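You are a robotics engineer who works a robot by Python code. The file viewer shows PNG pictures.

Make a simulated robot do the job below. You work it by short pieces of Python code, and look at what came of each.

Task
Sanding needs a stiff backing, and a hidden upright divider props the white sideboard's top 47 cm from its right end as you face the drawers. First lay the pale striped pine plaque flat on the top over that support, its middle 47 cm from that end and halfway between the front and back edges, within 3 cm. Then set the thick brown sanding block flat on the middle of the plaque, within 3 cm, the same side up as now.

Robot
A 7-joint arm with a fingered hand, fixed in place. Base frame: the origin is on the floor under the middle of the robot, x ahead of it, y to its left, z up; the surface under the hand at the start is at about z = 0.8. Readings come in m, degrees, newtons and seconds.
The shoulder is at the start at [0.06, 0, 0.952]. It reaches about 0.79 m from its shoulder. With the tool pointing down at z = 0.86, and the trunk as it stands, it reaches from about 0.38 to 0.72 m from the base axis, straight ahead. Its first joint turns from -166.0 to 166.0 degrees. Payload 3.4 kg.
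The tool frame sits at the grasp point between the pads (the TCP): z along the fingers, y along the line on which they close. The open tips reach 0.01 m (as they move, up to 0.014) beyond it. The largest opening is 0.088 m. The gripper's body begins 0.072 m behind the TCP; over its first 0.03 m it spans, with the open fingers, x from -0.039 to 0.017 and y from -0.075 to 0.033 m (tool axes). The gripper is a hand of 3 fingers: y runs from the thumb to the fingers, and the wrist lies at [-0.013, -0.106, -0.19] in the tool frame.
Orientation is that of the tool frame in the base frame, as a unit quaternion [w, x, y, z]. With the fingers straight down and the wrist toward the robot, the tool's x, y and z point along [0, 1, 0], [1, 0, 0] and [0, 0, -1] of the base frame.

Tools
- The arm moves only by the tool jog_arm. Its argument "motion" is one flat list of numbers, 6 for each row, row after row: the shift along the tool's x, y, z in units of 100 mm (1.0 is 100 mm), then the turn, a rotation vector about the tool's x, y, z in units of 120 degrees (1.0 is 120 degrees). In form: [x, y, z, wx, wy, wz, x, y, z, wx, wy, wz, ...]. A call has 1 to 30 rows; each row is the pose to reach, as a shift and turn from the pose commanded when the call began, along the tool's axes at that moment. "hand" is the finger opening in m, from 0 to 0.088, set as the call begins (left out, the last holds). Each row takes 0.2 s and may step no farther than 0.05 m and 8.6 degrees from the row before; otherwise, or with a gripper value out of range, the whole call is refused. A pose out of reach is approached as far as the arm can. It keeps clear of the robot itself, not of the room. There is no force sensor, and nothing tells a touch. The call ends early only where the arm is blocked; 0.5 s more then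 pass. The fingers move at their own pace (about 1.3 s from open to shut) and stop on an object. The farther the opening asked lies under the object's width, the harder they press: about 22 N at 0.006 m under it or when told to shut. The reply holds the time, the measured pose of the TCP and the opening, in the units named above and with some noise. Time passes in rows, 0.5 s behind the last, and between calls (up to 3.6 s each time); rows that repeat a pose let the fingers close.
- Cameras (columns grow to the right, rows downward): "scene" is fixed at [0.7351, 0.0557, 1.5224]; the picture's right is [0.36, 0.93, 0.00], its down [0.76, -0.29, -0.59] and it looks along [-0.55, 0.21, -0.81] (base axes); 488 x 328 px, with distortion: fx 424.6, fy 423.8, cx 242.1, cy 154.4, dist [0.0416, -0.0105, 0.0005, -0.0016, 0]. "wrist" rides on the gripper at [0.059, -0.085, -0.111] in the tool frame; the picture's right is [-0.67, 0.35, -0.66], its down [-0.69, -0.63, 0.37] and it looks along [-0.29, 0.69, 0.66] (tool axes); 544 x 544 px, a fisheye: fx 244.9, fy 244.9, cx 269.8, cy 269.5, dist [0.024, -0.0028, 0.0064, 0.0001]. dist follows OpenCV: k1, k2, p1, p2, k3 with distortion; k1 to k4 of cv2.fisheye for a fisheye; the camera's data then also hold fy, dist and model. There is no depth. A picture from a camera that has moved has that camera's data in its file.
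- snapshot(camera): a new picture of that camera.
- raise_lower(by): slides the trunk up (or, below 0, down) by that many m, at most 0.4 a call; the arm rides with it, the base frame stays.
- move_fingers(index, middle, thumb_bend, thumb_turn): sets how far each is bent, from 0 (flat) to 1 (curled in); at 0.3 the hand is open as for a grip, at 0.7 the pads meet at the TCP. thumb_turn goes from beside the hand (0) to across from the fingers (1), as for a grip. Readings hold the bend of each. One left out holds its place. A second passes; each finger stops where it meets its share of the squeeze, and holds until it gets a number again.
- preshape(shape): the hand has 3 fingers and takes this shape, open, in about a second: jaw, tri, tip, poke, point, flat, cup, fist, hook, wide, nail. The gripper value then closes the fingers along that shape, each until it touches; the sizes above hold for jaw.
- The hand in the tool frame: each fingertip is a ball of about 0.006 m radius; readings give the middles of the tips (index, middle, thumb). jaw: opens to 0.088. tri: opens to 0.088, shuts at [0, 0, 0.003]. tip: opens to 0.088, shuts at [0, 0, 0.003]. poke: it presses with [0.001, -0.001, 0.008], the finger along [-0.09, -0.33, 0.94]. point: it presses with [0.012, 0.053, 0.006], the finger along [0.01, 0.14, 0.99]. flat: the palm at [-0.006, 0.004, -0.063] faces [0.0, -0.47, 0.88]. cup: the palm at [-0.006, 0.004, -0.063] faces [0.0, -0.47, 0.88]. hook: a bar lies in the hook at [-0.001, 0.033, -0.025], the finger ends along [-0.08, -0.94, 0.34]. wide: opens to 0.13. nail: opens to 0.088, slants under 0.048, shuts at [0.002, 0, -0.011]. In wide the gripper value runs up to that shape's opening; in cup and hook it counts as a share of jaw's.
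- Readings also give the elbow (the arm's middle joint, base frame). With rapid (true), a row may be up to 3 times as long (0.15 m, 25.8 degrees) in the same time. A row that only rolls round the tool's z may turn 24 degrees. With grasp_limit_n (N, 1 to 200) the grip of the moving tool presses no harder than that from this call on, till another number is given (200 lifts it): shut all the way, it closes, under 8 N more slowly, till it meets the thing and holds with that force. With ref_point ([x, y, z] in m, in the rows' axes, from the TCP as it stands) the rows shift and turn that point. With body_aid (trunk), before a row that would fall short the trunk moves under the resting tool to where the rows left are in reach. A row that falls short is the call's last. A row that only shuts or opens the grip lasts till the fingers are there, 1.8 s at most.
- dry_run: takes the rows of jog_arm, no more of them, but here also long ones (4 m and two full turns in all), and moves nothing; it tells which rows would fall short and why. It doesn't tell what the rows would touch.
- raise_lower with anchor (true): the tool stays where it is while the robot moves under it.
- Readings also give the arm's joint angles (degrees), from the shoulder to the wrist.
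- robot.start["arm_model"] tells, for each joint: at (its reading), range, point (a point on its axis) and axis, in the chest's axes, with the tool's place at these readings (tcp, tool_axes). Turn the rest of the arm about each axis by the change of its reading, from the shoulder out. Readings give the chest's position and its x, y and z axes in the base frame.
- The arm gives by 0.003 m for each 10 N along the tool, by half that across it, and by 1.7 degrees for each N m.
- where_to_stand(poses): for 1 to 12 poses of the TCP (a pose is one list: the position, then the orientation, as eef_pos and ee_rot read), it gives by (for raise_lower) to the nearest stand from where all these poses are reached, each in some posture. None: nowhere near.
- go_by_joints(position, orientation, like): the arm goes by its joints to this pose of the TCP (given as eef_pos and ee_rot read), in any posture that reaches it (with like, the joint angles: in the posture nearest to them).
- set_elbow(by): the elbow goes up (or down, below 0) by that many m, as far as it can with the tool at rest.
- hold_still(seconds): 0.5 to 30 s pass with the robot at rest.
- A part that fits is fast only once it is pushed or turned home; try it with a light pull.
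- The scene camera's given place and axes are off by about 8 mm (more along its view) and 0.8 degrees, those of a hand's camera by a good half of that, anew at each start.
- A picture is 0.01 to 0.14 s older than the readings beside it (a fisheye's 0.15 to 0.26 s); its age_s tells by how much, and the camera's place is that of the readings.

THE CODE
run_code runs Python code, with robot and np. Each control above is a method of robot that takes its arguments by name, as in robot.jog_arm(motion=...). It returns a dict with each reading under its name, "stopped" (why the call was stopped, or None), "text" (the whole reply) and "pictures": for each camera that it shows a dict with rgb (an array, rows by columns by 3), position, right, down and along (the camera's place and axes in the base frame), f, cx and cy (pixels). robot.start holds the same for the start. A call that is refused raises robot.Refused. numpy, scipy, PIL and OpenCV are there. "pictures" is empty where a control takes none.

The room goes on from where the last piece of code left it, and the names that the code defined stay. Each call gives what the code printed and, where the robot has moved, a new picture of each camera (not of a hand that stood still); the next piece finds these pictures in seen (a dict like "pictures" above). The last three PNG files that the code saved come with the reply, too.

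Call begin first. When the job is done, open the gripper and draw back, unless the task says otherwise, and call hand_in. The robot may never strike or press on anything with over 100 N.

Request:
begin()

```text
The code runs in /workdir/runs/start0.
time_s: 0.0
eef_pos: [0.2361, 0.3274, 1.0743]
ee_rot: [0.0, 0.707, 0.707, -0.001]
width: 0.0878
shape: jaw
bend: [0.3, 0.3, 0.3, 0.97]
fingertips: [[0.0047, 0.0489, 0.0017], [-0.0087, 0.0505, 0.0025], [0.0001, -0.0497, 0.0012]]
joint angles: [-70.3, -4.6, 6.5, 91.6, -35.5, 84.5, 77.6]
elbow: [0.0585, 0.0149, 1.2139]
trunk travel left (down, up): [-0.425, 0.165]
chest position: [-0.0004, 0.0004, 0.9513]
chest axes: [[1.0, 0.0, 0.0008], [0.0, 1.0, -0.001], [-0.0008, 0.001, 1.0]]
at 0 s; pictures: scene, wrist
```

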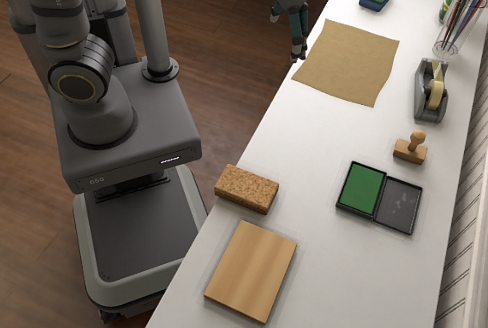

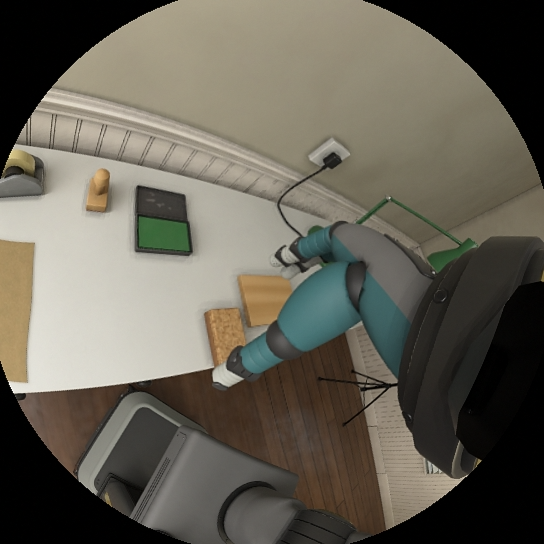

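```python
import cv2, json
from PIL import Image
s=robot.start
print(s.keys())
for k,v in s['pictures'].items():
    print(k,{a:(b if a!='rgb' else b.shape) for a,b in v.items()})
print(s['arm_model'])
print(s['text'])
def save(p,name,sc=2,crop=None):
    im=p['rgb'] if isinstance(p,dict) else p
    if crop: im=im[crop[1]:crop[3],crop[0]:crop[2]]
    im=cv2.resize(np.ascontiguousarray(im),None,fx=sc,fy=sc,interpolation=cv2.INTER_CUBIC)
    Image.fromarray(im).save(name)
save(s['pictures']['scene'],'a.png',3)
save(s['pictures']['wrist'],'b.png',2)
```

```text
dict_keys(['stopped', 'text', 'time_s', 'eef_pos', 'ee_rot', 'width', 'shape', 'bend', 'fingertips', 'joint angles', 'elbow', 'trunk travel left (down, up)', 'chest position', 'chest axes', 'pictures', 'arm_model'])
scene {'position': array([0.7351, 0.0557, 1.5224]), 'right': array([0.3607, 0.9327, 0.    ]), 'down': array([ 0.7559, -0.2923, -0.5858]), 'along': array([-0.5463,  0.2113, -0.8105]), 'f': 424.6, 'cx': 242.1, 'cy': 154.4, 'fy': 423.8, 'dist': array([ 0.0416, -0.0105,  0.0005, -0.0016,  0.    ]), 'model': 'radial', 'age_s': 0.066, 'rgb': (328, 488, 3)}
wrist {'position': array([0.1518, 0.3874, 1.1853]), 'right': array([ 0.3464, -0.6696,  0.657 ]), 'down': array([-0.6296, -0.6851, -0.3663]), 'along': array([ 0.6954, -0.2867, -0.6589]), 'f': 244.9, 'cx': 269.8, 'cy': 269.5, 'fy': 244.9, 'dist': array([ 0.024 , -0.0028,  0.0064,  0.0001]), 'model': 'fisheye', 'age_s': 0.222, 'rgb': (544, 544, 3)}
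{'at': [-70.29, -4.6, 6.46, 91.59, -35.53, 84.48, 77.59], 'range': [[-164.0, 164.0], [-84.0, 118.0], [-147.0, 147.0], [2.0, 147.0], [-164.0, 164.0], [-115.0, 115.0], [-172.0, 172.0]], 'point': [[0.0606, -0.0008, -0.1532], [0.0608, -0.0009, 0.0003], [0.0587, -0.0069, 0.0782], [0.0617, 0.0124, 0.2626], [0.0838, 0.1073, 0.302], [0.1321, 0.3126, 0.3132], [0.1742, 0.3127, 0.2572]], 'axis': [[-0.0008, 0.001, -1.0], [-0.9414, 0.3372, 0.0011], [-0.0263, -0.0765, 0.9967], [-0.9733, 0.2294, -0.008], [0.2287, 0.9721, 0.0528], [-0.7805, 0.2155, -0.5868], [0.6011, 0.0009, -0.7992]], 'slides': [False, False, False, False, False, False, False], 'tcp': [0.2378, 0.3255, 0.1233], 'tool_axes': [[0.0, 1.0, 0.0011], [1.0, 0.0, -0.0009], [-0.0009, 0.0011, -1.0]]}
time_s: 0.0
eef_pos: [0.2361, 0.3274, 1.0743]
ee_rot: [0.0, 0.707, 0.707, -0.001]
width: 0.0878
shape: jaw
bend: [0.3, 0.3, 0.3, 0.97]
fingertips: [[0.0047, 0.0489, 0.0017], [-0.0087, 0.0505, 0.0025], [0.0001, -0.0497, 0.0012]]
joint angles: [-70.3, -4.6, 6.5, 91.6, -35.5, 84.5, 77.6]
elbow: [0.0585, 0.0149, 1.2139]
trunk travel left (down, up): [-0.425, 0.165]
chest position: [-0.0004, 0.0004, 0.9513]
chest axes: [[1.0, 0.0, 0.0008], [0.0, 1.0, -0.001], [-0.0008, 0.001, 1.0]]
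at 0 s; pictures: a.png, b.png
```

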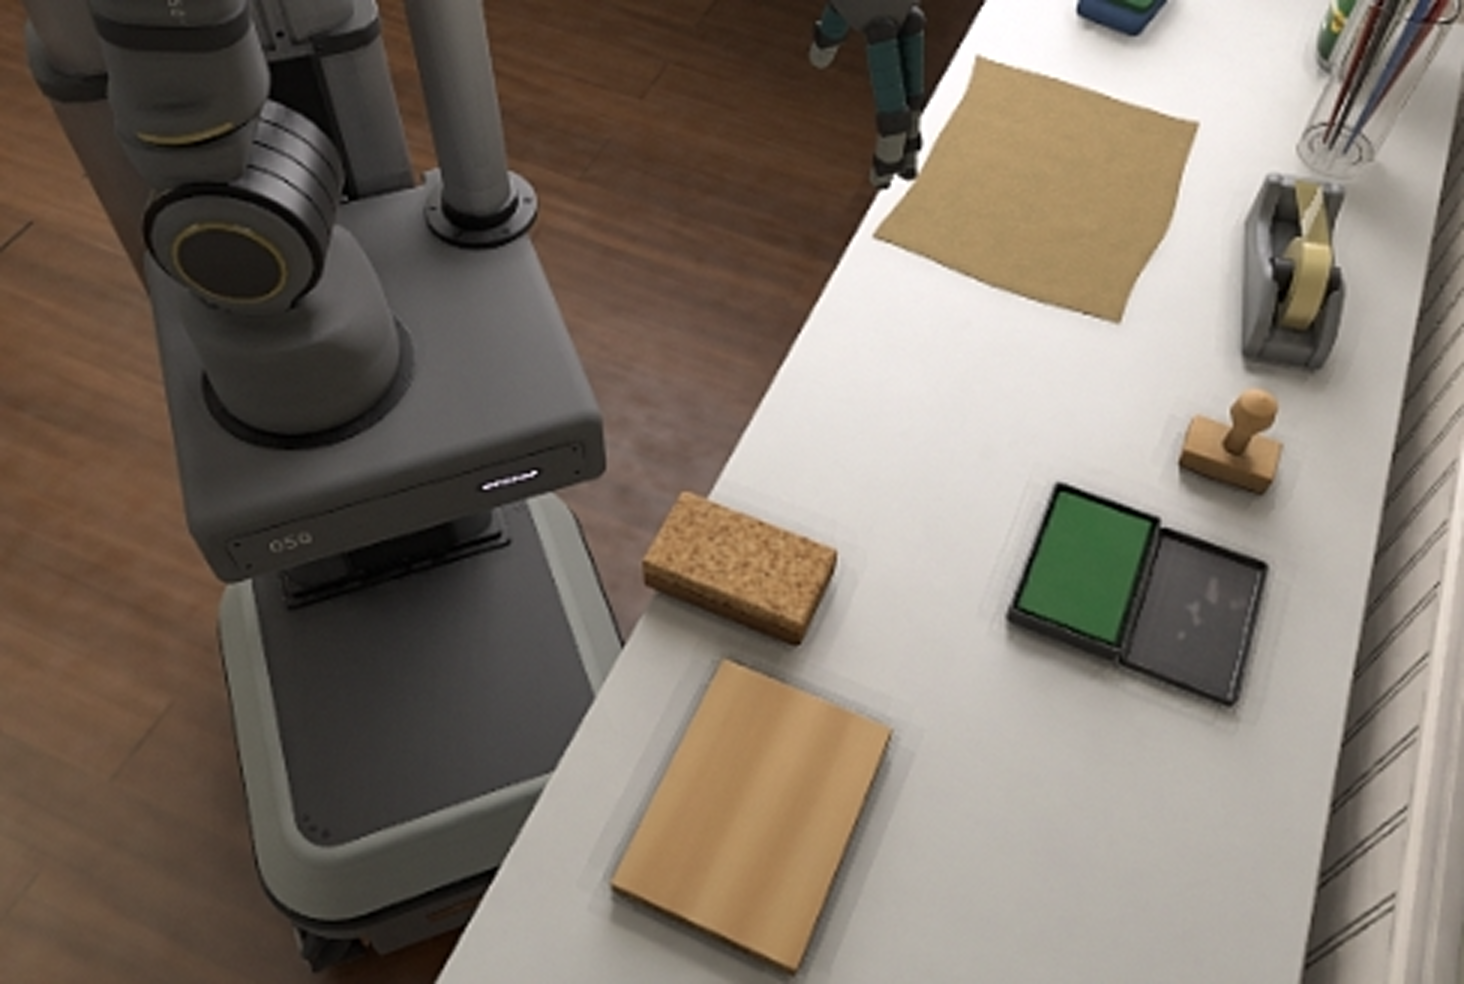

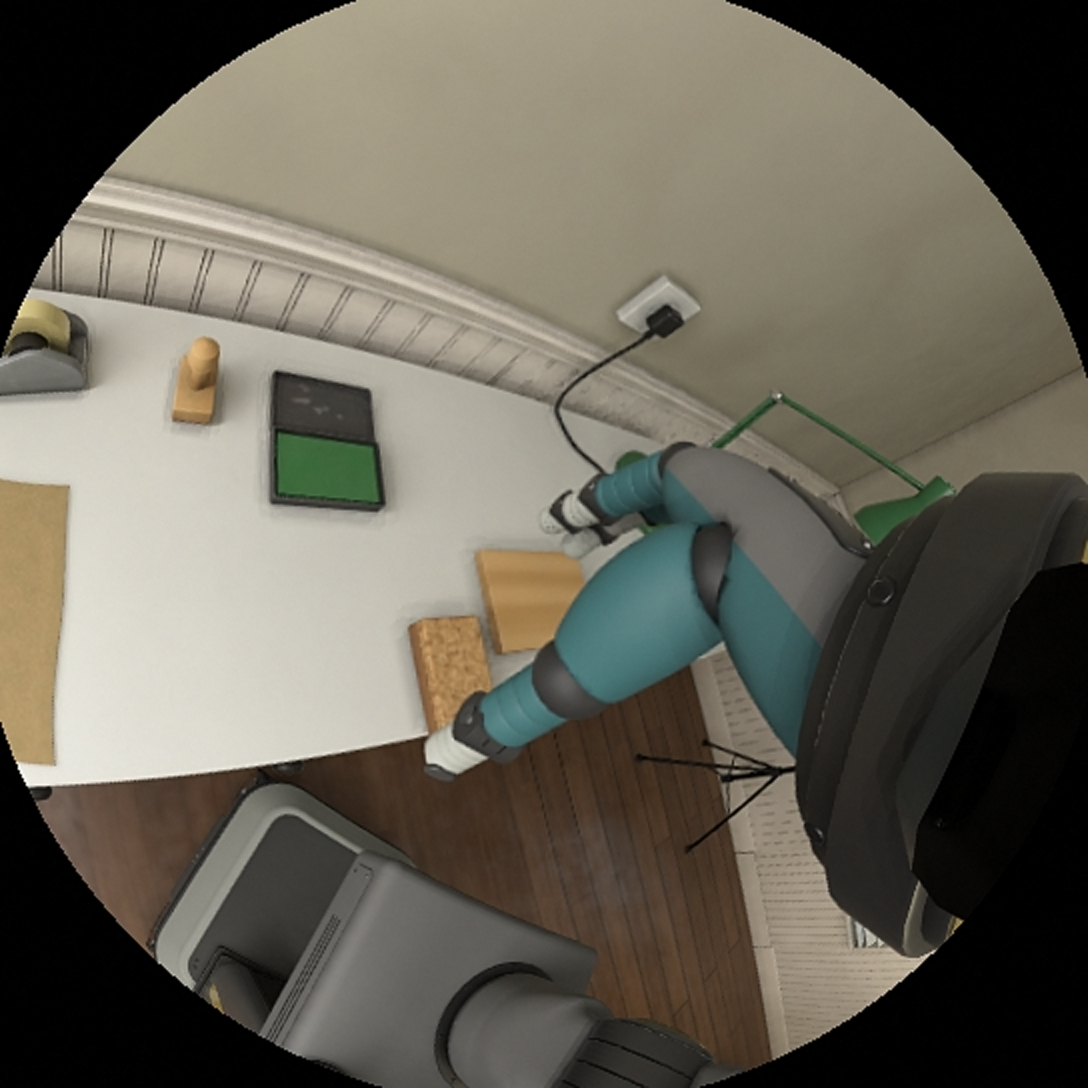

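```python
from scipy.spatial.transform import Rotation as Rot
np.set_printoptions(precision=4,suppress=True,linewidth=150)
def Kof(p): return np.array([[p['f'],0,p['cx']],[0,p['fy'],p['cy']],[0,0,1.]])
def Rof(p): return np.array([p['right'],p['down'],p['along']]).T
def rayc(p,uv):
    uv=np.array(uv,float).reshape(-1,2)
    if p['model']=='fisheye':
        x=(uv[:,0]-p['cx'])/p['f']; y=(uv[:,1]-p['cy'])/p['fy']
        td=np.hypot(x,y); t=td.copy(); k=p['dist']
        for _ in range(20):
            t=td/(1+k[0]*t**2+k[1]*t**4+k[2]*t**6+k[3]*t**8)
        sc=np.sin(t)/np.maximum(td,1e-9)
        return np.c_[x*sc,y*sc,np.cos(t)]
    n=cv2.undistortPoints(uv.reshape(-1,1,2),Kof(p),np.array(p['dist'])).reshape(-1,2)
    d=np.c_[n,np.ones(len(n))]
    return d/np.linalg.norm(d,axis=1)[:,None]
def ray(p,uv): return rayc(p,uv)@Rof(p).T
def onz(p,uv,z):
    d=ray(p,uv); t=(z-p['position'][2])/d[:,2]
    return p['position']+d*t[:,None]
def proj(p,X):
    X=np.array(X,float).reshape(-1,3); c=(X-p['position'])@Rof(p)
    if p['model']=='fisheye':
        r=np.hypot(c[:,0],c[:,1]); t=np.arctan2(r,c[:,2]); k=p['dist']
        td=t*(1+k[0]*t**2+k[1]*t**4+k[2]*t**6+k[3]*t**8)
        return np.c_[p['cx']+p['f']*td*c[:,0]/np.maximum(r,1e-9),p['cy']+p['fy']*td*c[:,1]/np.maximum(r,1e-9)]
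    return cv2.projectPoints(c,np.zeros(3),np.zeros(3),Kof(p),np.array(p['dist']))[0].reshape(-1,2)
def tri(obs):
    A=np.zeros((3,3));b=np.zeros(3)
    for p,uv in obs:
        d=ray(p,uv)[0];M=np.eye(3)-np.outer(d,d);A+=M;b+=M@p['position']
    X=np.linalg.solve(A,b)
    return X,[np.round(proj(p,X)[0]-np.array(uv),1) for p,uv in obs]
S0=s['pictures']['scene'];W0=s['pictures']['wrist']
f3=lambda u,v:((u+.5)/3-.5,(v+.5)/3-.5)
f2=lambda u,v:((u+.5)/2-.5,(v+.5)/2-.5)
pairs={'paper corner':(f3(1120,322),f2(69,486)),'paper c2':(f3(874,236),f2(55,765)),
'plaque a':(f3(891,729),f2(476,550)),'plaque b':(f3(725,660),f2(501,651)),
'block a':(f3(837,549),f2(420,619)),'pad':(f3(1059,484),f2(276,498)),'padlid':(f3(1268,563),f2(274,373))}
for k,(a,b) in pairs.items(): print(k,tri([(S0,a),(W0,b)]))
print('front',onz(S0,[f3(984,0),f3(710,494),f3(437,983)],0.8))
print('back',onz(S0,[f3(1460,50),f3(1380,520),f3(1302,983)],0.8))
print('plaque',onz(S0,[f3(725,660),f3(891,729),f3(796,968),f3(611,884)],0.815))
print('block',onz(S0,[f3(682,492),f3(837,549),f3(803,623),f3(643,561)],0.835))
```

```text
paper corner (array([0.2317, 0.5732, 0.8011]), [array([ 1.4, -0.5]), array([0.8, 2. ])])
paper c2 (array([0.0863, 0.4367, 0.8056]), [array([1.8, 0.1]), array([1.3, 3.1])])
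plaque a (array([0.4726, 0.2719, 0.8009]), [array([4.2, 0.1]), array([1.4, 3.3])])
plaque b (array([0.3966, 0.1937, 0.8053]), [array([4.3, 0.8]), array([1.8, 3.6])])
block a (array([0.3549, 0.2862, 0.822 ]), [array([3.5, 0.3]), array([1.6, 3.6])])
pad (array([0.3526, 0.4493, 0.8104]), [array([ 1.6, -0.3]), array([0.6, 1.7])])
padlid (array([0.4518, 0.5505, 0.8002]), [array([ 1.4, -0.5]), array([0.3, 1.3])])
front [[-0.1693  0.6654  0.8   ]
 [ 0.2675  0.2238  0.8   ]
 [ 0.5129 -0.025   0.8   ]]
back [[0.0564 1.0255 0.8   ]
 [0.4498 0.6372 0.8   ]
 [0.6792 0.4075 0.8   ]]
plaque [[0.3968 0.1851 0.815 ]
 [0.4749 0.2608 0.815 ]
 [0.5793 0.1552 0.815 ]
 [0.5018 0.0774 0.815 ]]
block [[0.2821 0.1991 0.835 ]
 [0.359  0.2759 0.835 ]
 [0.4002 0.2348 0.835 ]
 [0.323  0.1581 0.835 ]]
at 0 s; pictures: none, as the robot has not moved
```

```python
U=np.array([1,-1,0])/2**.5; V=np.array([1,1,0])/2**.5; Z=np.array([0,0,1.])
def uv(X): X=np.array(X); return np.stack([X@U,X@V,X@Z],-1)
def xyz(u,v,z): return u*U+v*V+z*Z
print(uv(onz(W0,[f2(690,660),f2(300,755),f2(20,785),f2(100,298),f2(400,362),f2(630,440),f2(640,462)],0.8)))
last=s
def q2R(q): return Rot.from_quat([q[1],q[2],q[3],q[0]]).as_matrix()
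def R2q(R): q=Rot.from_matrix(R).as_quat(); return [float(q[3]),float(q[0]),float(q[1]),float(q[2])]
def cur(): return np.array(last['eef_pos']),q2R(last['ee_rot'])
def Rdown(yaw):
    a=np.radians(yaw); y=np.array([np.cos(a),np.sin(a),0]); z=np.array([0,0,-1.]); return np.array([np.cross(y,z),y,z]).T
def rows_to(P,R,step=0.03,dang=6,frm=None):
    p0,R0=frm if frm else cur()
    d=R0.T@(np.array(P)-p0); w=Rot.from_matrix(R0.T@R).as_rotvec()
    n=int(max(1,np.ceil(np.linalg.norm(d)/step),np.ceil(np.degrees(np.linalg.norm(w))/dang)))
    return [list(np.r_[d*(i/n)/0.1,np.degrees(w)*(i/n)/120]) for i in range(1,n+1)]
def flat(r): return [float(x) for row in r for x in row]
def show(r):
    print({k:r[k] for k in ['stopped','time_s','eef_pos','ee_rot','width','joint angles','elbow'] if k in r}, 'uv',uv(r['eef_pos']))
def go(P,R,step=0.03,dang=6,hold=1,quiet=False,**kw):
    global last
    r=rows_to(P,R,step,dang)
    assert len(r)<=30,len(r)
    r=(r+[r[-1]]*hold)[:30]
    last=robot.jog_arm(motion=flat(r),**kw)
    if not quiet or last['stopped']: show(last)
    return last
def dry(P,R):
    r=rows_to(P,R,0.05,8); print(robot.dry_run(motion=flat(r))['text'])
print(uv(s['eef_pos']))
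dry(xyz(0.15,0.42,1.15),Rdown(10))
```

```text
[[ 0.4981  0.3637  0.8   ]
 [-0.0698  0.3638  0.8   ]
 [-0.2772  0.3618  0.8   ]
 [-0.2601  0.7708  0.8   ]
 [ 0.0797  0.7676  0.8   ]
 [ 0.5225  0.7499  0.8   ]
 [ 0.5307  0.7072  0.8   ]]
[-0.0646  0.3985  1.0743]
every row is in reach
fingertips at the last pose, as now bent (base frame): [[0.451, 0.203, 1.149], [0.455, 0.19, 1.148], [0.355, 0.181, 1.149]]
at 0 s; pictures: scene, wrist
```

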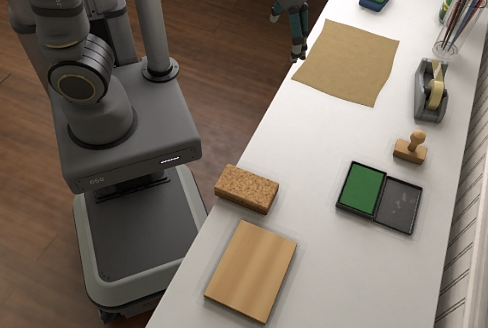

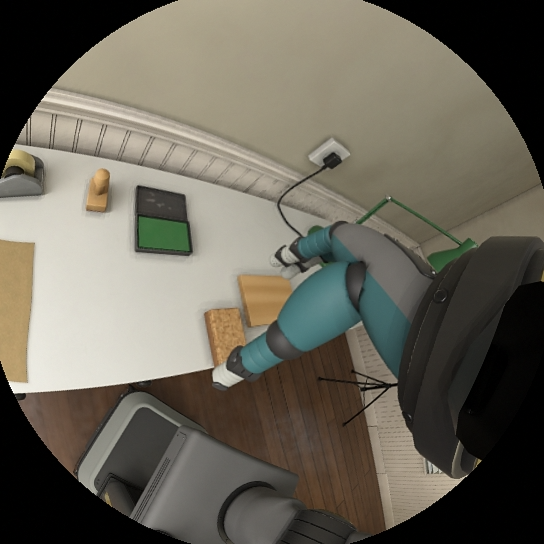

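```python
print(ray(W0,[f2(900,520),f2(780,398),f2(940,485)])@np.array([U,V,Z]).T, uv(W0['position']))
dry(xyz(0.08,0.42,1.08),Rdown(-45))
r=go(xyz(0.08,0.42,1.08),Rdown(-45))
```

```text
[[ 0.9942  0.0978 -0.0436]
 [ 0.9071  0.3915 -0.1545]
 [ 0.9905  0.126   0.0537]] [-0.1666  0.3813  1.1853]
every row is in reach
fingertips at the last pose, as now bent (base frame): [[0.393, 0.208, 1.079], [0.383, 0.198, 1.077], [0.319, 0.275, 1.08]]
{'stopped': None, 'time_s': 2.4, 'eef_pos': [0.3537, 0.2393, 1.0797], 'ee_rot': [0.0, 0.924, 0.382, 0.001], 'width': 0.0878, 'joint angles': [-58.1, 6.6, -3.0, 78.2, -36.7, 100.3, 95.0], 'elbow': [0.0961, 0.0524, 1.2082]} uv [0.0809 0.4193 1.0797]
at 2 s; pictures: scene, wrist
```

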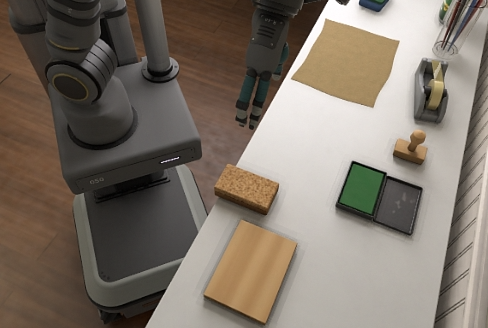

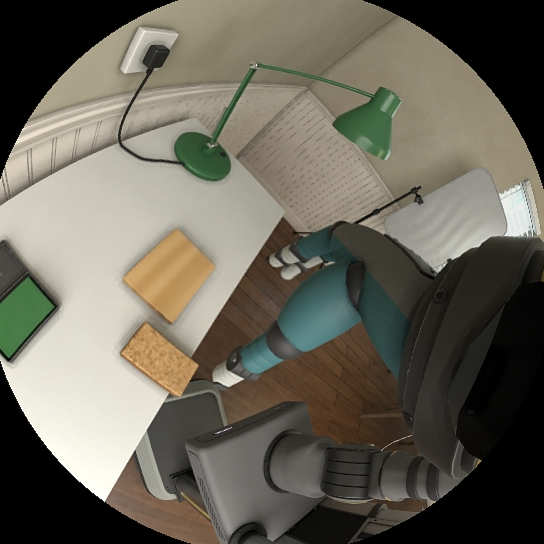

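```python
W1=seen['wrist'];S1=seen['scene']
print({a:b for a,b in W1.items() if a!='rgb'})
save(W1,'a.png',5,(100,40,330,260))
save(W1,'b.png',5,(90,210,290,410))
def ortho(p,z,u0=-0.35,u1=0.75,v0=0.25,v1=0.85,res=0.001,grid=True):
    us=np.arange(u0,u1,res);vs=np.arange(v1,v0,-res)
    uu,vv=np.meshgrid(us,vs)
    X=uu[...,None]*U+vv[...,None]*V+z*Z
    q=proj(p,X.reshape(-1,3)).reshape(uu.shape+(2,)).astype(np.float32)
    im=cv2.remap(np.ascontiguousarray(p['rgb']),q[...,0],q[...,1],cv2.INTER_CUBIC)
    if grid:
        for g in np.arange(np.ceil(u0*20)/20,u1,0.05):
            x=int(round((g-u0)/res)); cv2.line(im,(x,0),(x,8),(255,0,0),1); cv2.putText(im,'%.2f'%g,(x-14,20),0,0.35,(255,0,0),1)
        for g in np.arange(np.ceil(v0*20)/20,v1,0.05):
            y=int(round((v1-g)/res)); cv2.line(im,(0,y),(8,y),(255,0,0),1); cv2.putText(im,'%.2f'%g,(10,y+4),0,0.35,(255,0,0),1)
    return im
Image.fromarray(ortho(W1,0.8)).save('c.png')
```

```text
{'position': array([0.3357, 0.3431, 1.1899]), 'right': array([-0.229 , -0.7191,  0.6562]), 'down': array([-0.9299, -0.0379, -0.366 ]), 'along': array([ 0.2881, -0.6939, -0.6599]), 'f': 244.9, 'cx': 269.8, 'cy': 269.5, 'fy': 244.9, 'dist': array([ 0.024 , -0.0028,  0.0064,  0.0001]), 'model': 'fisheye', 'age_s': 0.228}
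at 2 s; pictures: a.png, b.png, c.png
```

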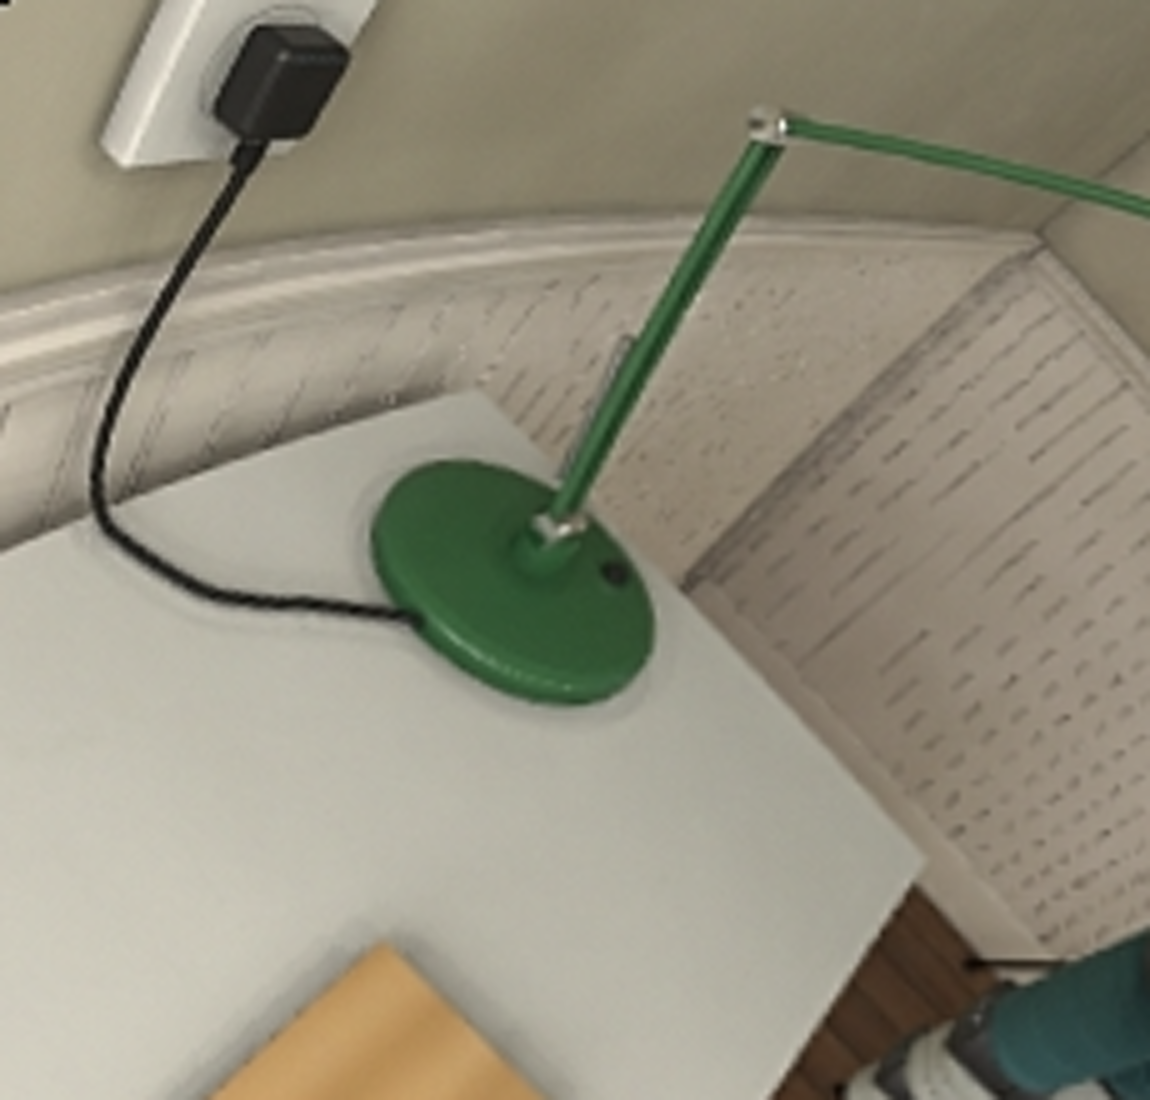

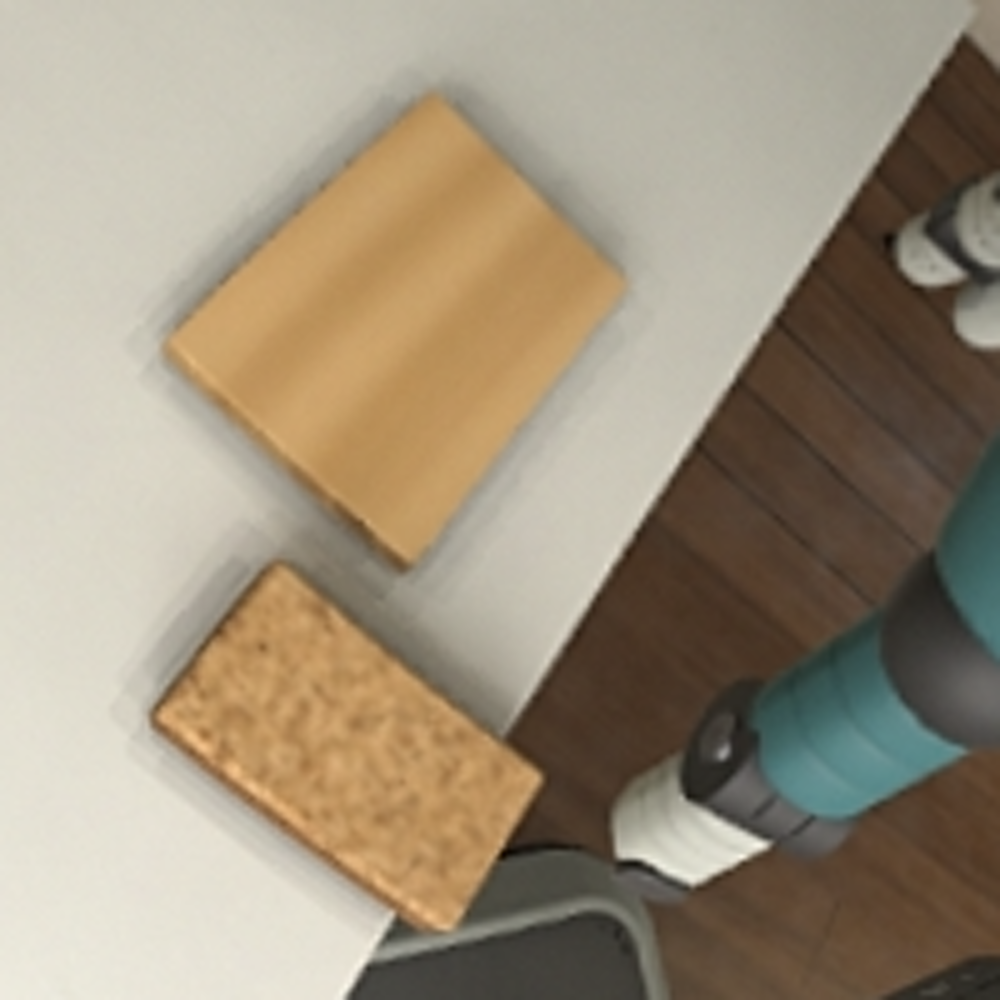

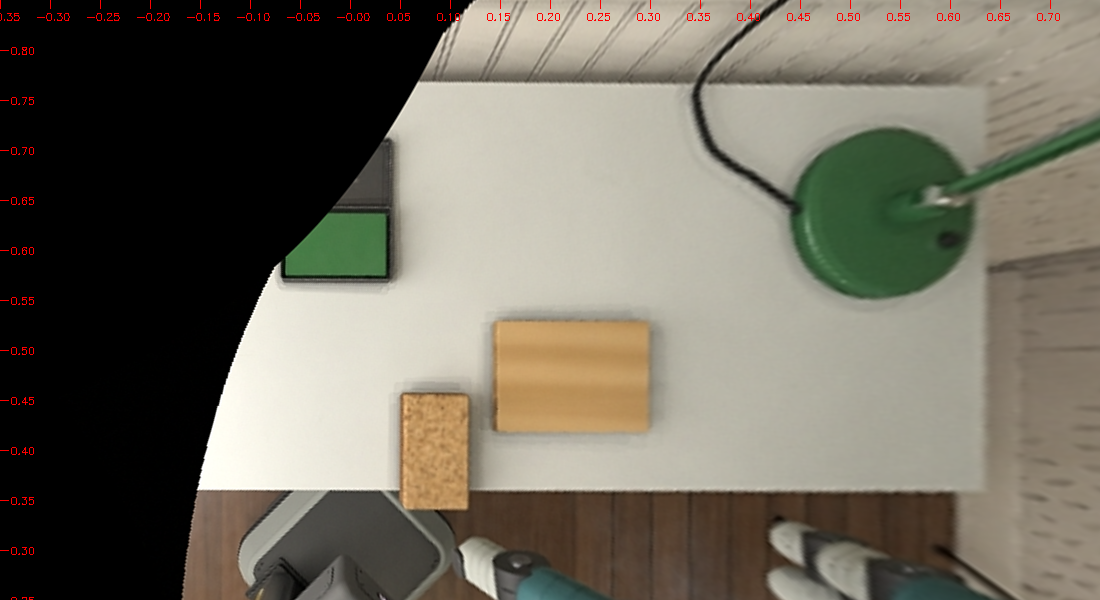

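```python
print('lamp head',uv(tri([(W0,f2(925,492)),(W1,(386,100))])[0]), 'elbow',uv(tri([(W0,f2(778,398)),(W1,(253.3,65))])[0]))
views=[]
def snap():
    robot.hold_still(seconds=0.6)
    r=robot.snapshot(camera='wrist'); p=dict(r['pictures']['wrist']); p['tcp']=np.array(r.get('eef_pos',last['eef_pos'])); p['R']=q2R(r.get('ee_rot',last['ee_rot'])); return p
views.append(snap())
print(robot.snapshot(camera='wrist').keys())
go(xyz(0.22,0.45,0.98),Rdown(-60)); views.append(snap())
save(views[-1],'a.png',2)
Image.fromarray(ortho(views[-1],0.8)).save('c.png')
```

```text
lamp head [0.4078 0.455  1.2035] elbow [0.5058 0.6731 1.0676]
dict_keys(['stopped', 'text', 'taken', 'pictures'])
{'stopped': None, 'time_s': 5.4, 'eef_pos': [0.4742, 0.1661, 0.9812], 'ee_rot': [-0.002, 0.965, 0.26, -0.002], 'width': 0.0878, 'joint angles': [-44.3, 19.4, -11.5, 79.9, -33.1, 84.5, 97.4], 'elbow': [0.148, 0.0766, 1.1857]} uv [0.2179 0.4528 0.9812]
at 6 s; pictures: scene, wrist, a.png, c.png
```

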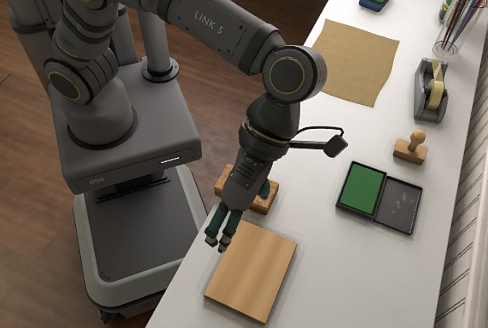

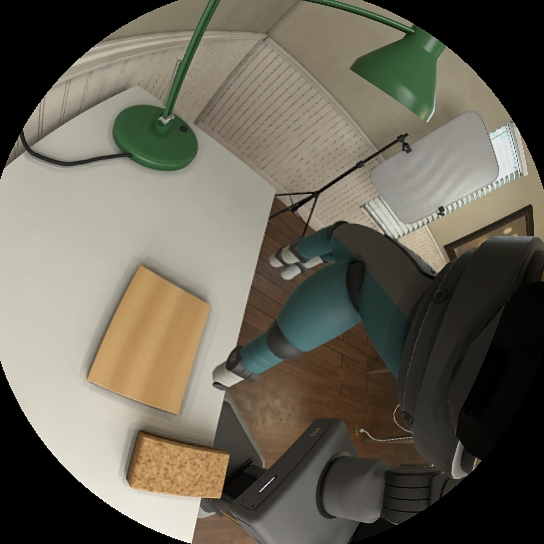

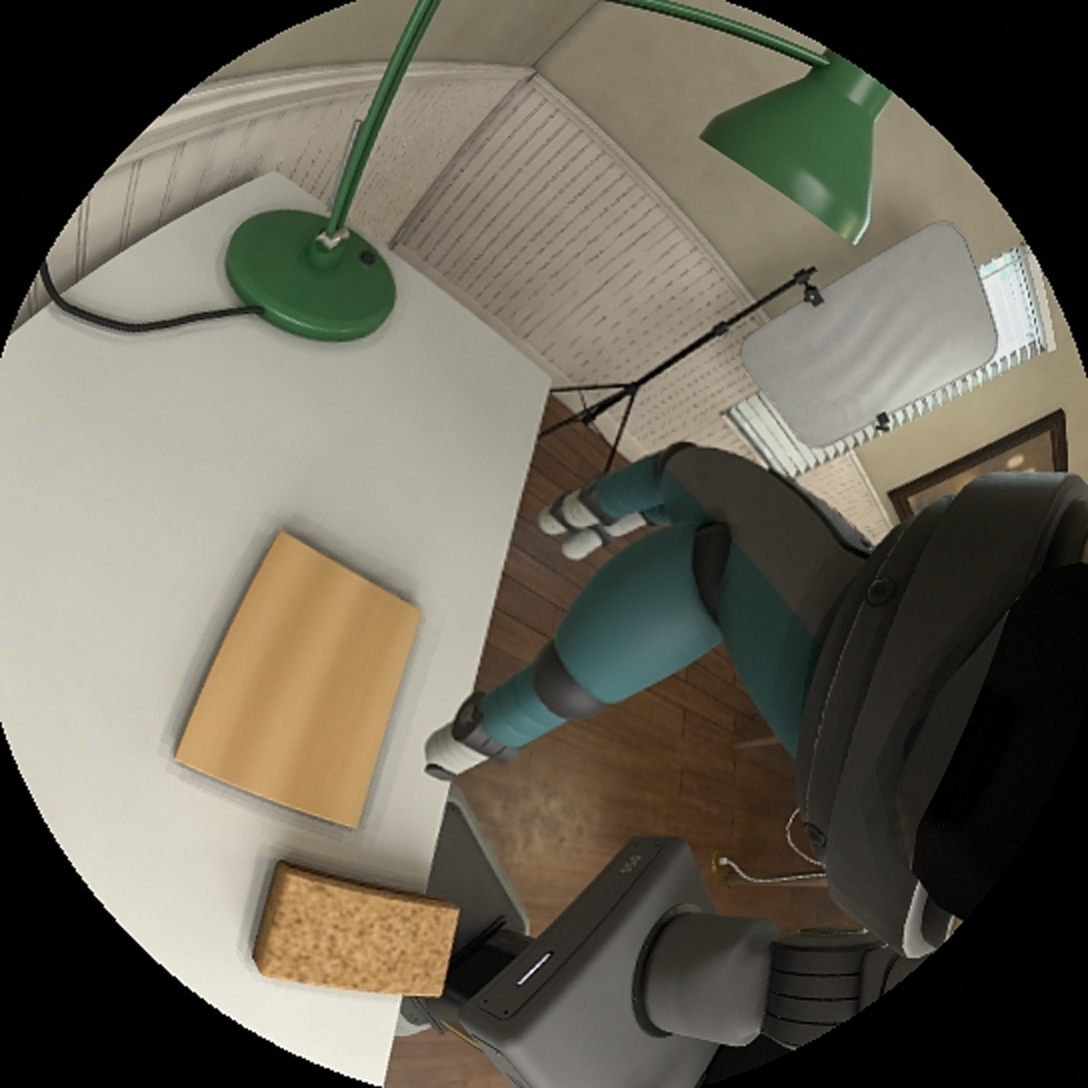

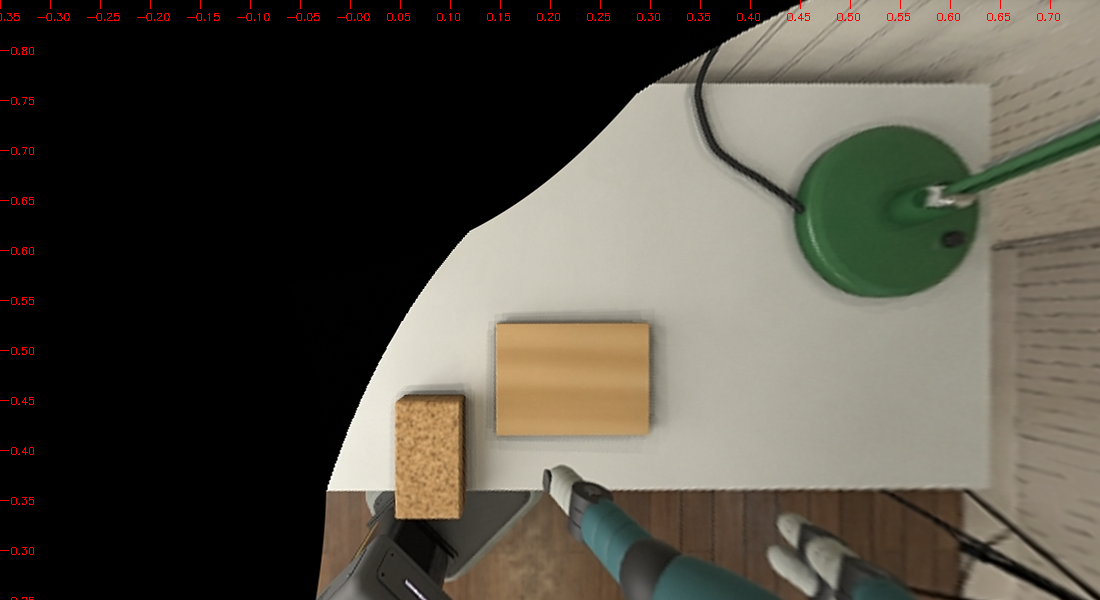

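```python
go(xyz(0.20,0.47,0.93),Rdown(-10)); views.append(snap())
save(views[-1],'a.png',2)
go(xyz(0.21,0.47,0.92),Rdown(45)); views.append(snap())
save(views[-1],'b.png',2)
Image.fromarray(np.vstack([ortho(views[-2],0.8),ortho(views[-1],0.8)])).save('c.png')
```

```text
{'stopped': None, 'time_s': 8.6, 'eef_pos': [0.4736, 0.187, 0.9307], 'ee_rot': [0.001, 0.766, 0.643, 0.0], 'width': 0.0878, 'joint angles': [-39.3, 6.3, -7.7, 106.2, -34.5, 43.7, 62.3], 'elbow': [0.1108, 0.0373, 1.2073]} uv [0.2027 0.4671 0.9307]
{'stopped': None, 'time_s': 11.9, 'eef_pos': [0.4826, 0.1835, 0.9186], 'ee_rot': [0.003, 0.383, 0.924, 0.002], 'width': 0.0878, 'joint angles': [-17.2, 8.3, -1.6, 105.9, 30.4, 36.0, -49.4], 'elbow': [0.1257, 0.0205, 1.2054]} uv [0.2115 0.471  0.9186]
at 12 s; pictures: scene, wrist, a.png, b.png, c.png
```

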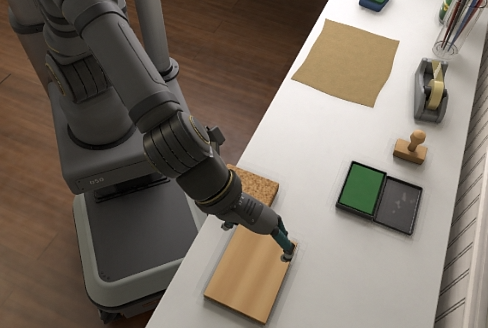

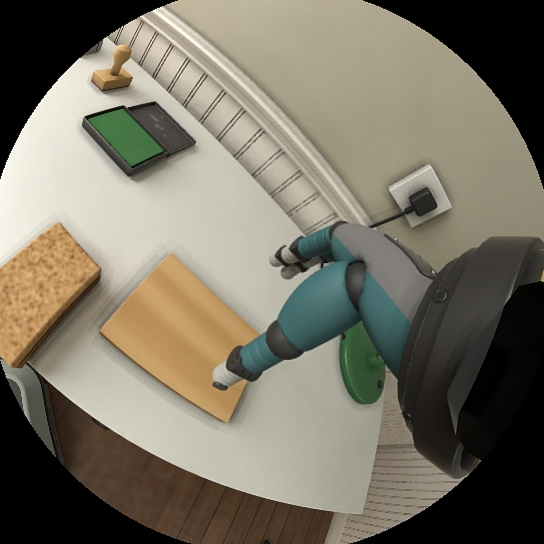

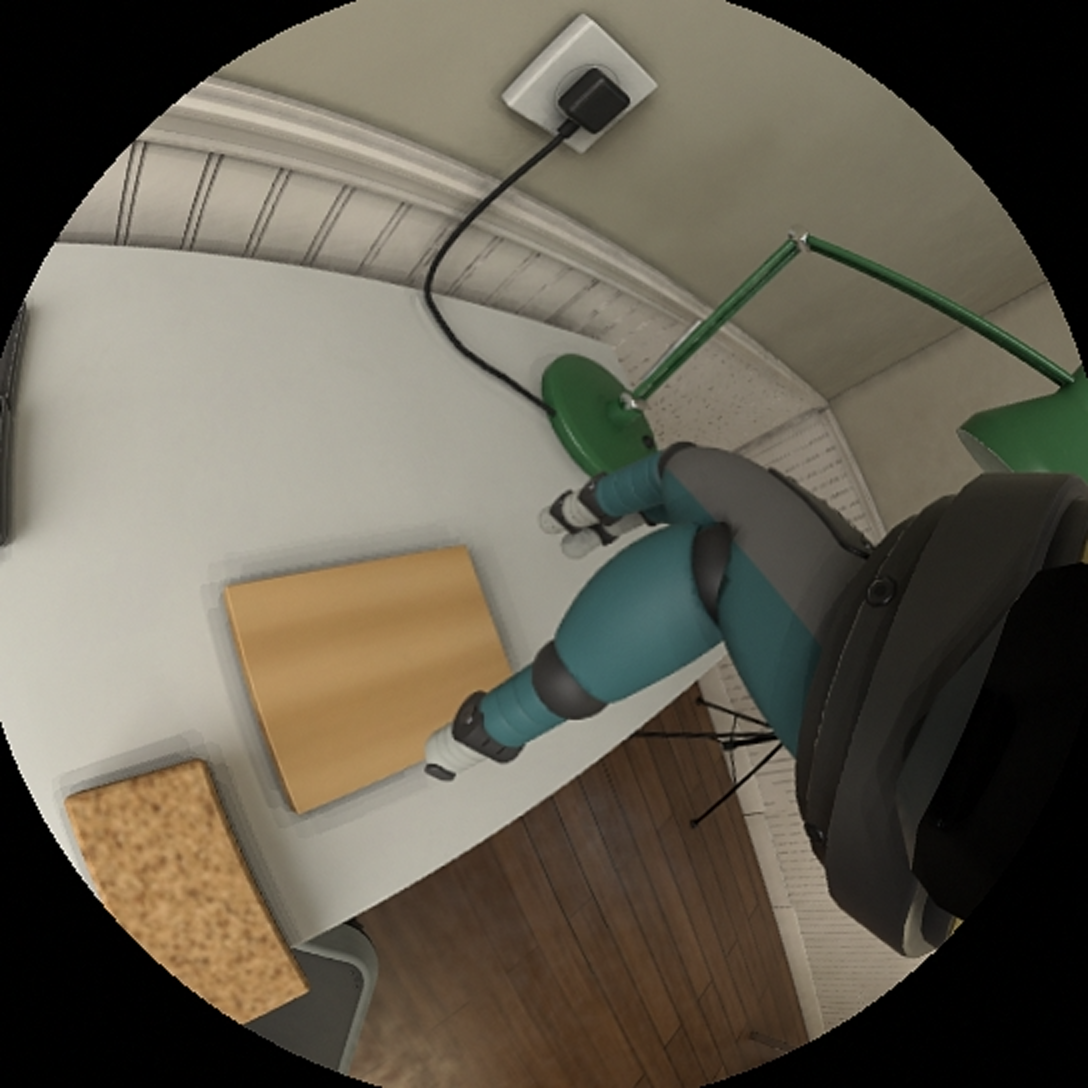

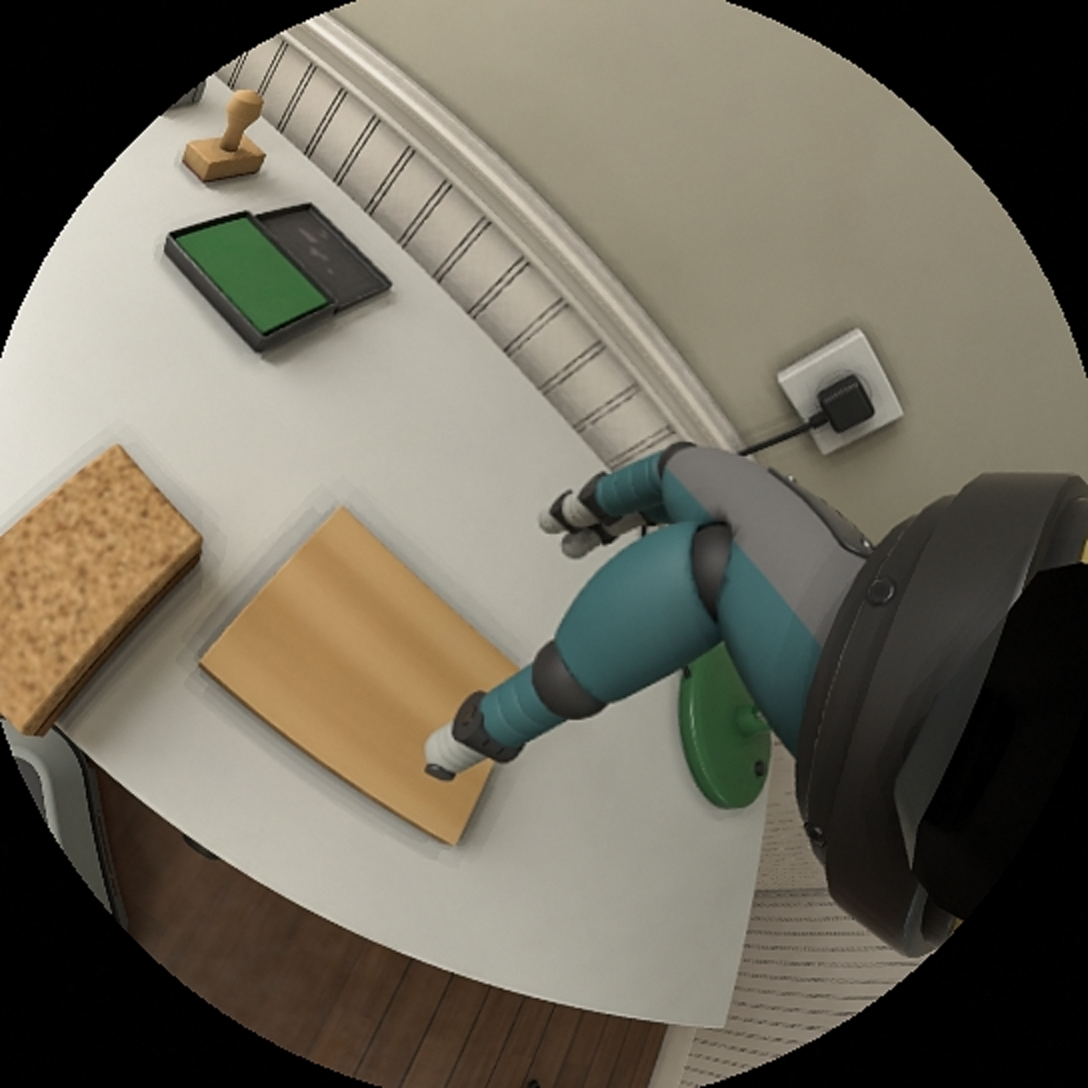

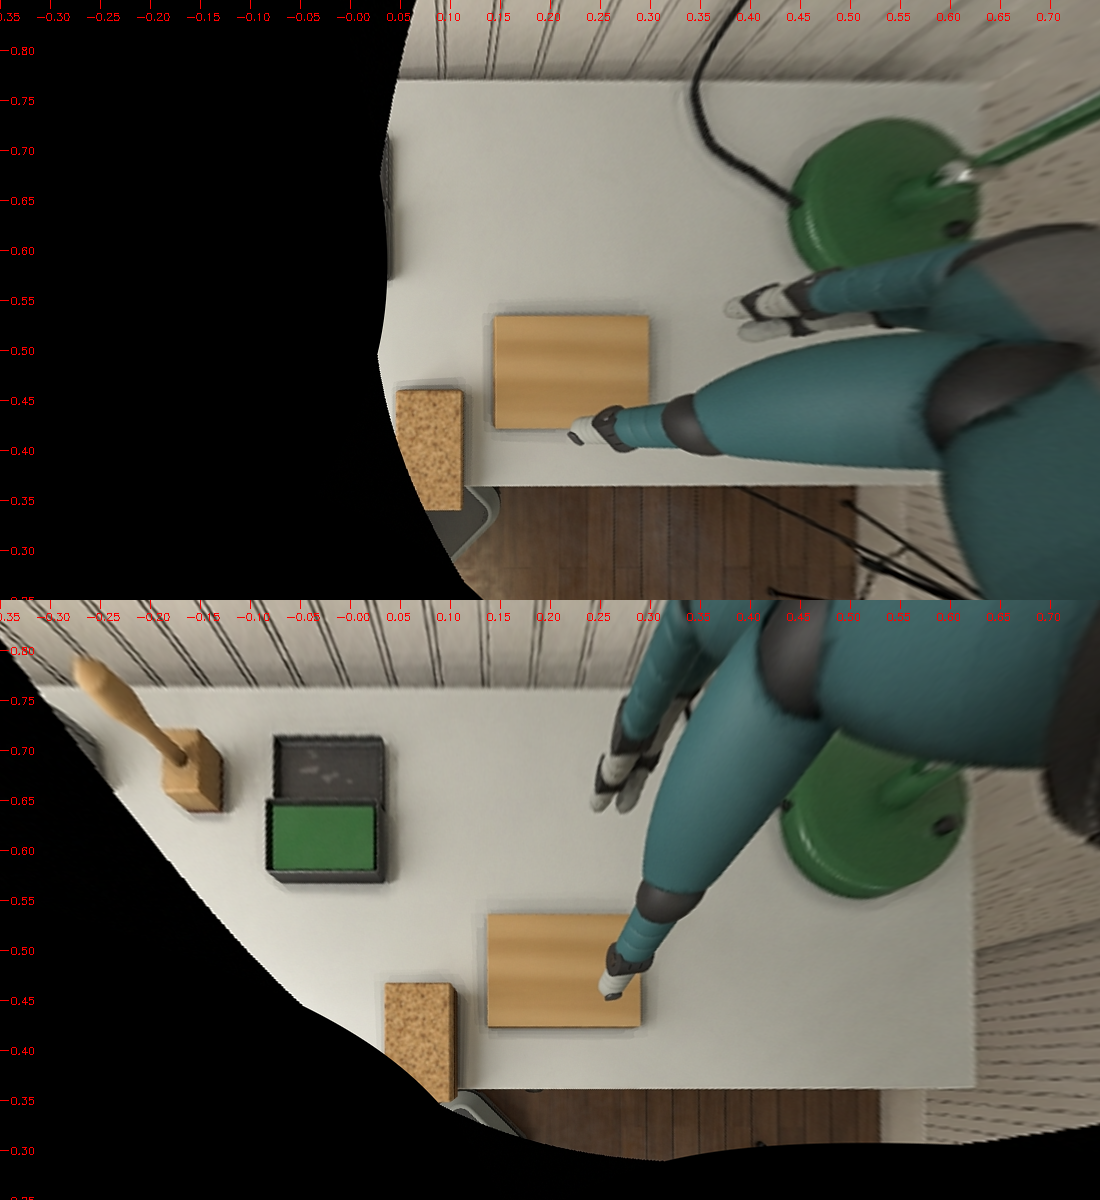

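```python
from scipy.optimize import least_squares
fa=lambda u,v:((u+.5)/5-.5+100,(v+.5)/5-.5+40)
fb=lambda u,v:((u+.5)/5-.5+90,(v+.5)/5-.5+210)
cams={'W0':W0,'W1':W1,'V1':views[1],'V2':views[2],'V3':views[3],'S':S0}
obs=[('W0','pBL',f2(478,550)),('W0','pFL',f2(502,651)),
('W1','tBR',fa(478,388)),('W1','tFR',fa(927,860)),('W1','pBR',fb(436,92)),('W1','pFR',fb(628,284)),('W1','pBL',fb(170,342)),('W1','pFL',fb(412,562)),
('W1','bBL',fb(157,712)),('W1','bBR',fb(282,561)),('W1','bFR',fb(547,776)),('W1','bFL',fb(450,932)),
('V1','tBR',f2(276,171)),('V1','tFR',f2(551,379)),('V1','pBR',f2(283,531)),('V1','pFR',f2(420,609)),('V1','pFL',f2(358,827)),('V1','pBL',f2(176,758)),('V1','bFR',f2(460,907)),('V1','bFL',f2(442,996)),
('V2','pBL',f2(228,587)),('V2','pBR',f2(467,546)),('V2','pFL',f2(301,812)),('V2','bBL',f2(66,800)),('V2','bBR',f2(204,759)),('V2','bFR',f2(308,991)),
('V3','pBL',f2(343,506)),('V3','pFL',f2(201,661)),('V3','pFR',f2(456,844)),('V3','tFR',f2(724,1027)),('V3','bBL',f2(119,444)),('V3','bBR',f2(200,538)),
('S','pFL',f3(725,660)),('S','pBL',f3(891,729)),('S','pBR',f3(796,968)),('S','pFR',f3(611,884)),('S','bFL',f3(682,491)),('S','bBL',f3(838,549)),('S','bBR',f3(803,623)),('S','bFR',f3(642,561))]
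# automatic edge points on front and back edges of the top
def edgepts(p,vnom,us,sign):
    g=cv2.cvtColor(np.ascontiguousarray(p['rgb']),cv2.COLOR_RGB2GRAY).astype(np.float32); out=[]
    from scipy.ndimage import map_coordinates,gaussian_filter1d
    for u in us:
        vs=vnom+np.arange(-0.016,0.016,0.0002)
        q=proj(p,np.array([xyz(u,v,0.8) for v in vs]))
        if p['model']=='fisheye':
            if np.hypot(*(q-[270,270]).T).max()>275 or q.min()<3 or q.max()>540: continue
        elif q.min()<3 or q[:,0].max()>484 or q[:,1].max()>324: continue
        pr=gaussian_filter1d(map_coordinates(g,[q[:,1],q[:,0]],order=1),3); d=np.gradient(pr)*sign
        i=np.argmax(d[5:-5])+5
        if d[i]>1.0: out.append(q[i])
    return out
ed=[]
for c,fr,bk in [('W0',np.arange(-0.25,0.0,0.04),np.arange(-0.2,0.3,0.04)),('W1',np.r_[np.arange(-0.1,-0.04,0.03),np.arange(0.16,0.58,0.04)],np.arange(0.12,0.3,0.04)),('V1',np.arange(0.28,0.52,0.04),np.arange(0.4,0.6,0.04)),('V2',np.arange(0.17,0.45,0.04),np.arange(0.07,0.32,0.04)),('V3',np.arange(0.2,0.52,0.04),np.arange(-0.15,0.25,0.04)),('S',np.r_[np.arange(-0.5,0.0,0.06),np.arange(0.2,0.37,0.04)],np.arange(-0.5,0.18,0.06))]:
    for q in edgepts(cams[c],0.358,fr,1): ed.append((c,'F',q))
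    for q in edgepts(cams[c],0.767,bk,-1): ed.append((c,'B',q))
print(len(ed))
def corr(p,x,extra=None):
    q=dict(p); R=Rof(p); dR=Rot.from_rotvec(x[:3]).as_matrix(); R2=R@dR
    q['position']=p['position']+R@x[3:6]
    if extra is not None:
        q['position']=q['position']+extra[3:]; R2=Rot.from_rotvec(extra[:3]).as_matrix()@R2
    q['right'],q['down'],q['along']=R2.T; return q
def rect(u,v,a,L,W,z):
    e=np.cos(a)*U+np.sin(a)*V; f=-np.sin(a)*U+np.cos(a)*V; c=xyz(u,v,z)
    return {'FL':c-e*L/2-f*W/2,'FR':c+e*L/2-f*W/2,'BR':c+e*L/2+f*W/2,'BL':c-e*L/2+f*W/2}
wn=['W0','W1','V1','V2','V3']
def unpack(x):
    C={c:corr(cams[c],x[0:6],x[29+6*i:35+6*i]) for i,c in enumerate(wn)}; C['S']=corr(S0,x[6:12])
    ur,vf,vb,a,z0=x[12:17]
    e=np.cos(a)*U+np.sin(a)*V; f=-np.sin(a)*U+np.cos(a)*V
    P={'tFR':ur*e+vf*f+z0*Z,'tBR':ur*e+vb*f+z0*Z}
    for k,v in rect(*x[17:23]).items(): P['p'+k]=v
    for k,v in rect(*x[23:29]).items(): P['b'+k]=v
    return C,P,(e,f)
def res(x):
    C,P,(e,f)=unpack(x); r=[]
    for c,k,q in obs: r+=list((proj(C[c],P[k])[0]-q)/0.6)
    for c,k,q in ed:
        o=(x[13] if k=='F' else x[14])*f+x[16]*Z
        n=np.cross(e,o-C[c]['position']);n/=np.linalg.norm(n)
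        r.append(ray(C[c],q)[0]@n*C[c]['f']/0.6)
    r+=list(x[0:3]/np.radians(0.5))+list(x[3:6]/0.004)+list(x[6:9]/np.radians(0.8))+list(x[9:12]/0.009)
    for i in range(5): r+=list(x[29+6*i:32+6*i]/np.radians(0.15))+list(x[32+6*i:35+6*i]/0.0008)
    return np.array(r)
x0=np.r_[np.zeros(12),0.635,0.36,0.767,0,0.8,0.22,0.475,0,0.15,0.11,0.81,0.08,0.4,0,0.06,0.11,0.835,np.zeros(30)]
sol=least_squares(res,x0,loss='soft_l1',x_scale=0.01)
x=sol.x; sd=np.sqrt(np.diag(np.linalg.inv(sol.jac.T@sol.jac)))
print('rms',np.sqrt(np.mean(res(x)**2)))
print('wrist',np.degrees(x[:3]),x[3:6]);print('scene',np.degrees(x[6:9]),x[9:12])
print('table ur,vf,vb,a,z',x[12:17],sd[12:17]);print('plaque',x[17:23],sd[17:23]);print('block',x[23:29],sd[23:29])
print(x[29:].reshape(5,6))
XW=x[:6].copy();XS=x[6:12].copy();XX=x.copy()
```

```text
107
rms 0.8213135797895839
wrist [-0.0315  0.3779 -0.0553] [ 0.0002  0.0041 -0.0073]
scene [ 0.1472  0.5349 -0.7431] [0.0007 0.0018 0.013 ]
table ur,vf,vb,a,z [ 0.6516  0.3537  0.7733 -0.0014  0.7943] [0.0038 0.0012 0.0026 0.0046 0.0056]
plaque [0.2152 0.4713 0.0002 0.1492 0.1082 0.8092] [0.0009 0.0009 0.0053 0.001  0.0007 0.0054]
block [ 0.076   0.3989 -0.0077  0.0595  0.1091  0.823 ] [0.0012 0.001  0.0066 0.0006 0.001  0.0054]
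[[ 0.0001  0.0006 -0.0021  0.0003 -0.     -0.0002]
 [-0.0006 -0.0013  0.0041 -0.0003  0.      0.0011]
 [-0.0011 -0.0015 -0.0011  0.0003  0.0002 -0.0001]
 [-0.001   0.0022  0.0003 -0.0003 -0.0001 -0.0005]
 [-0.0005  0.0001 -0.     -0.     -0.      0.0001]]
at 12 s; pictures: none, as the robot has not moved
```

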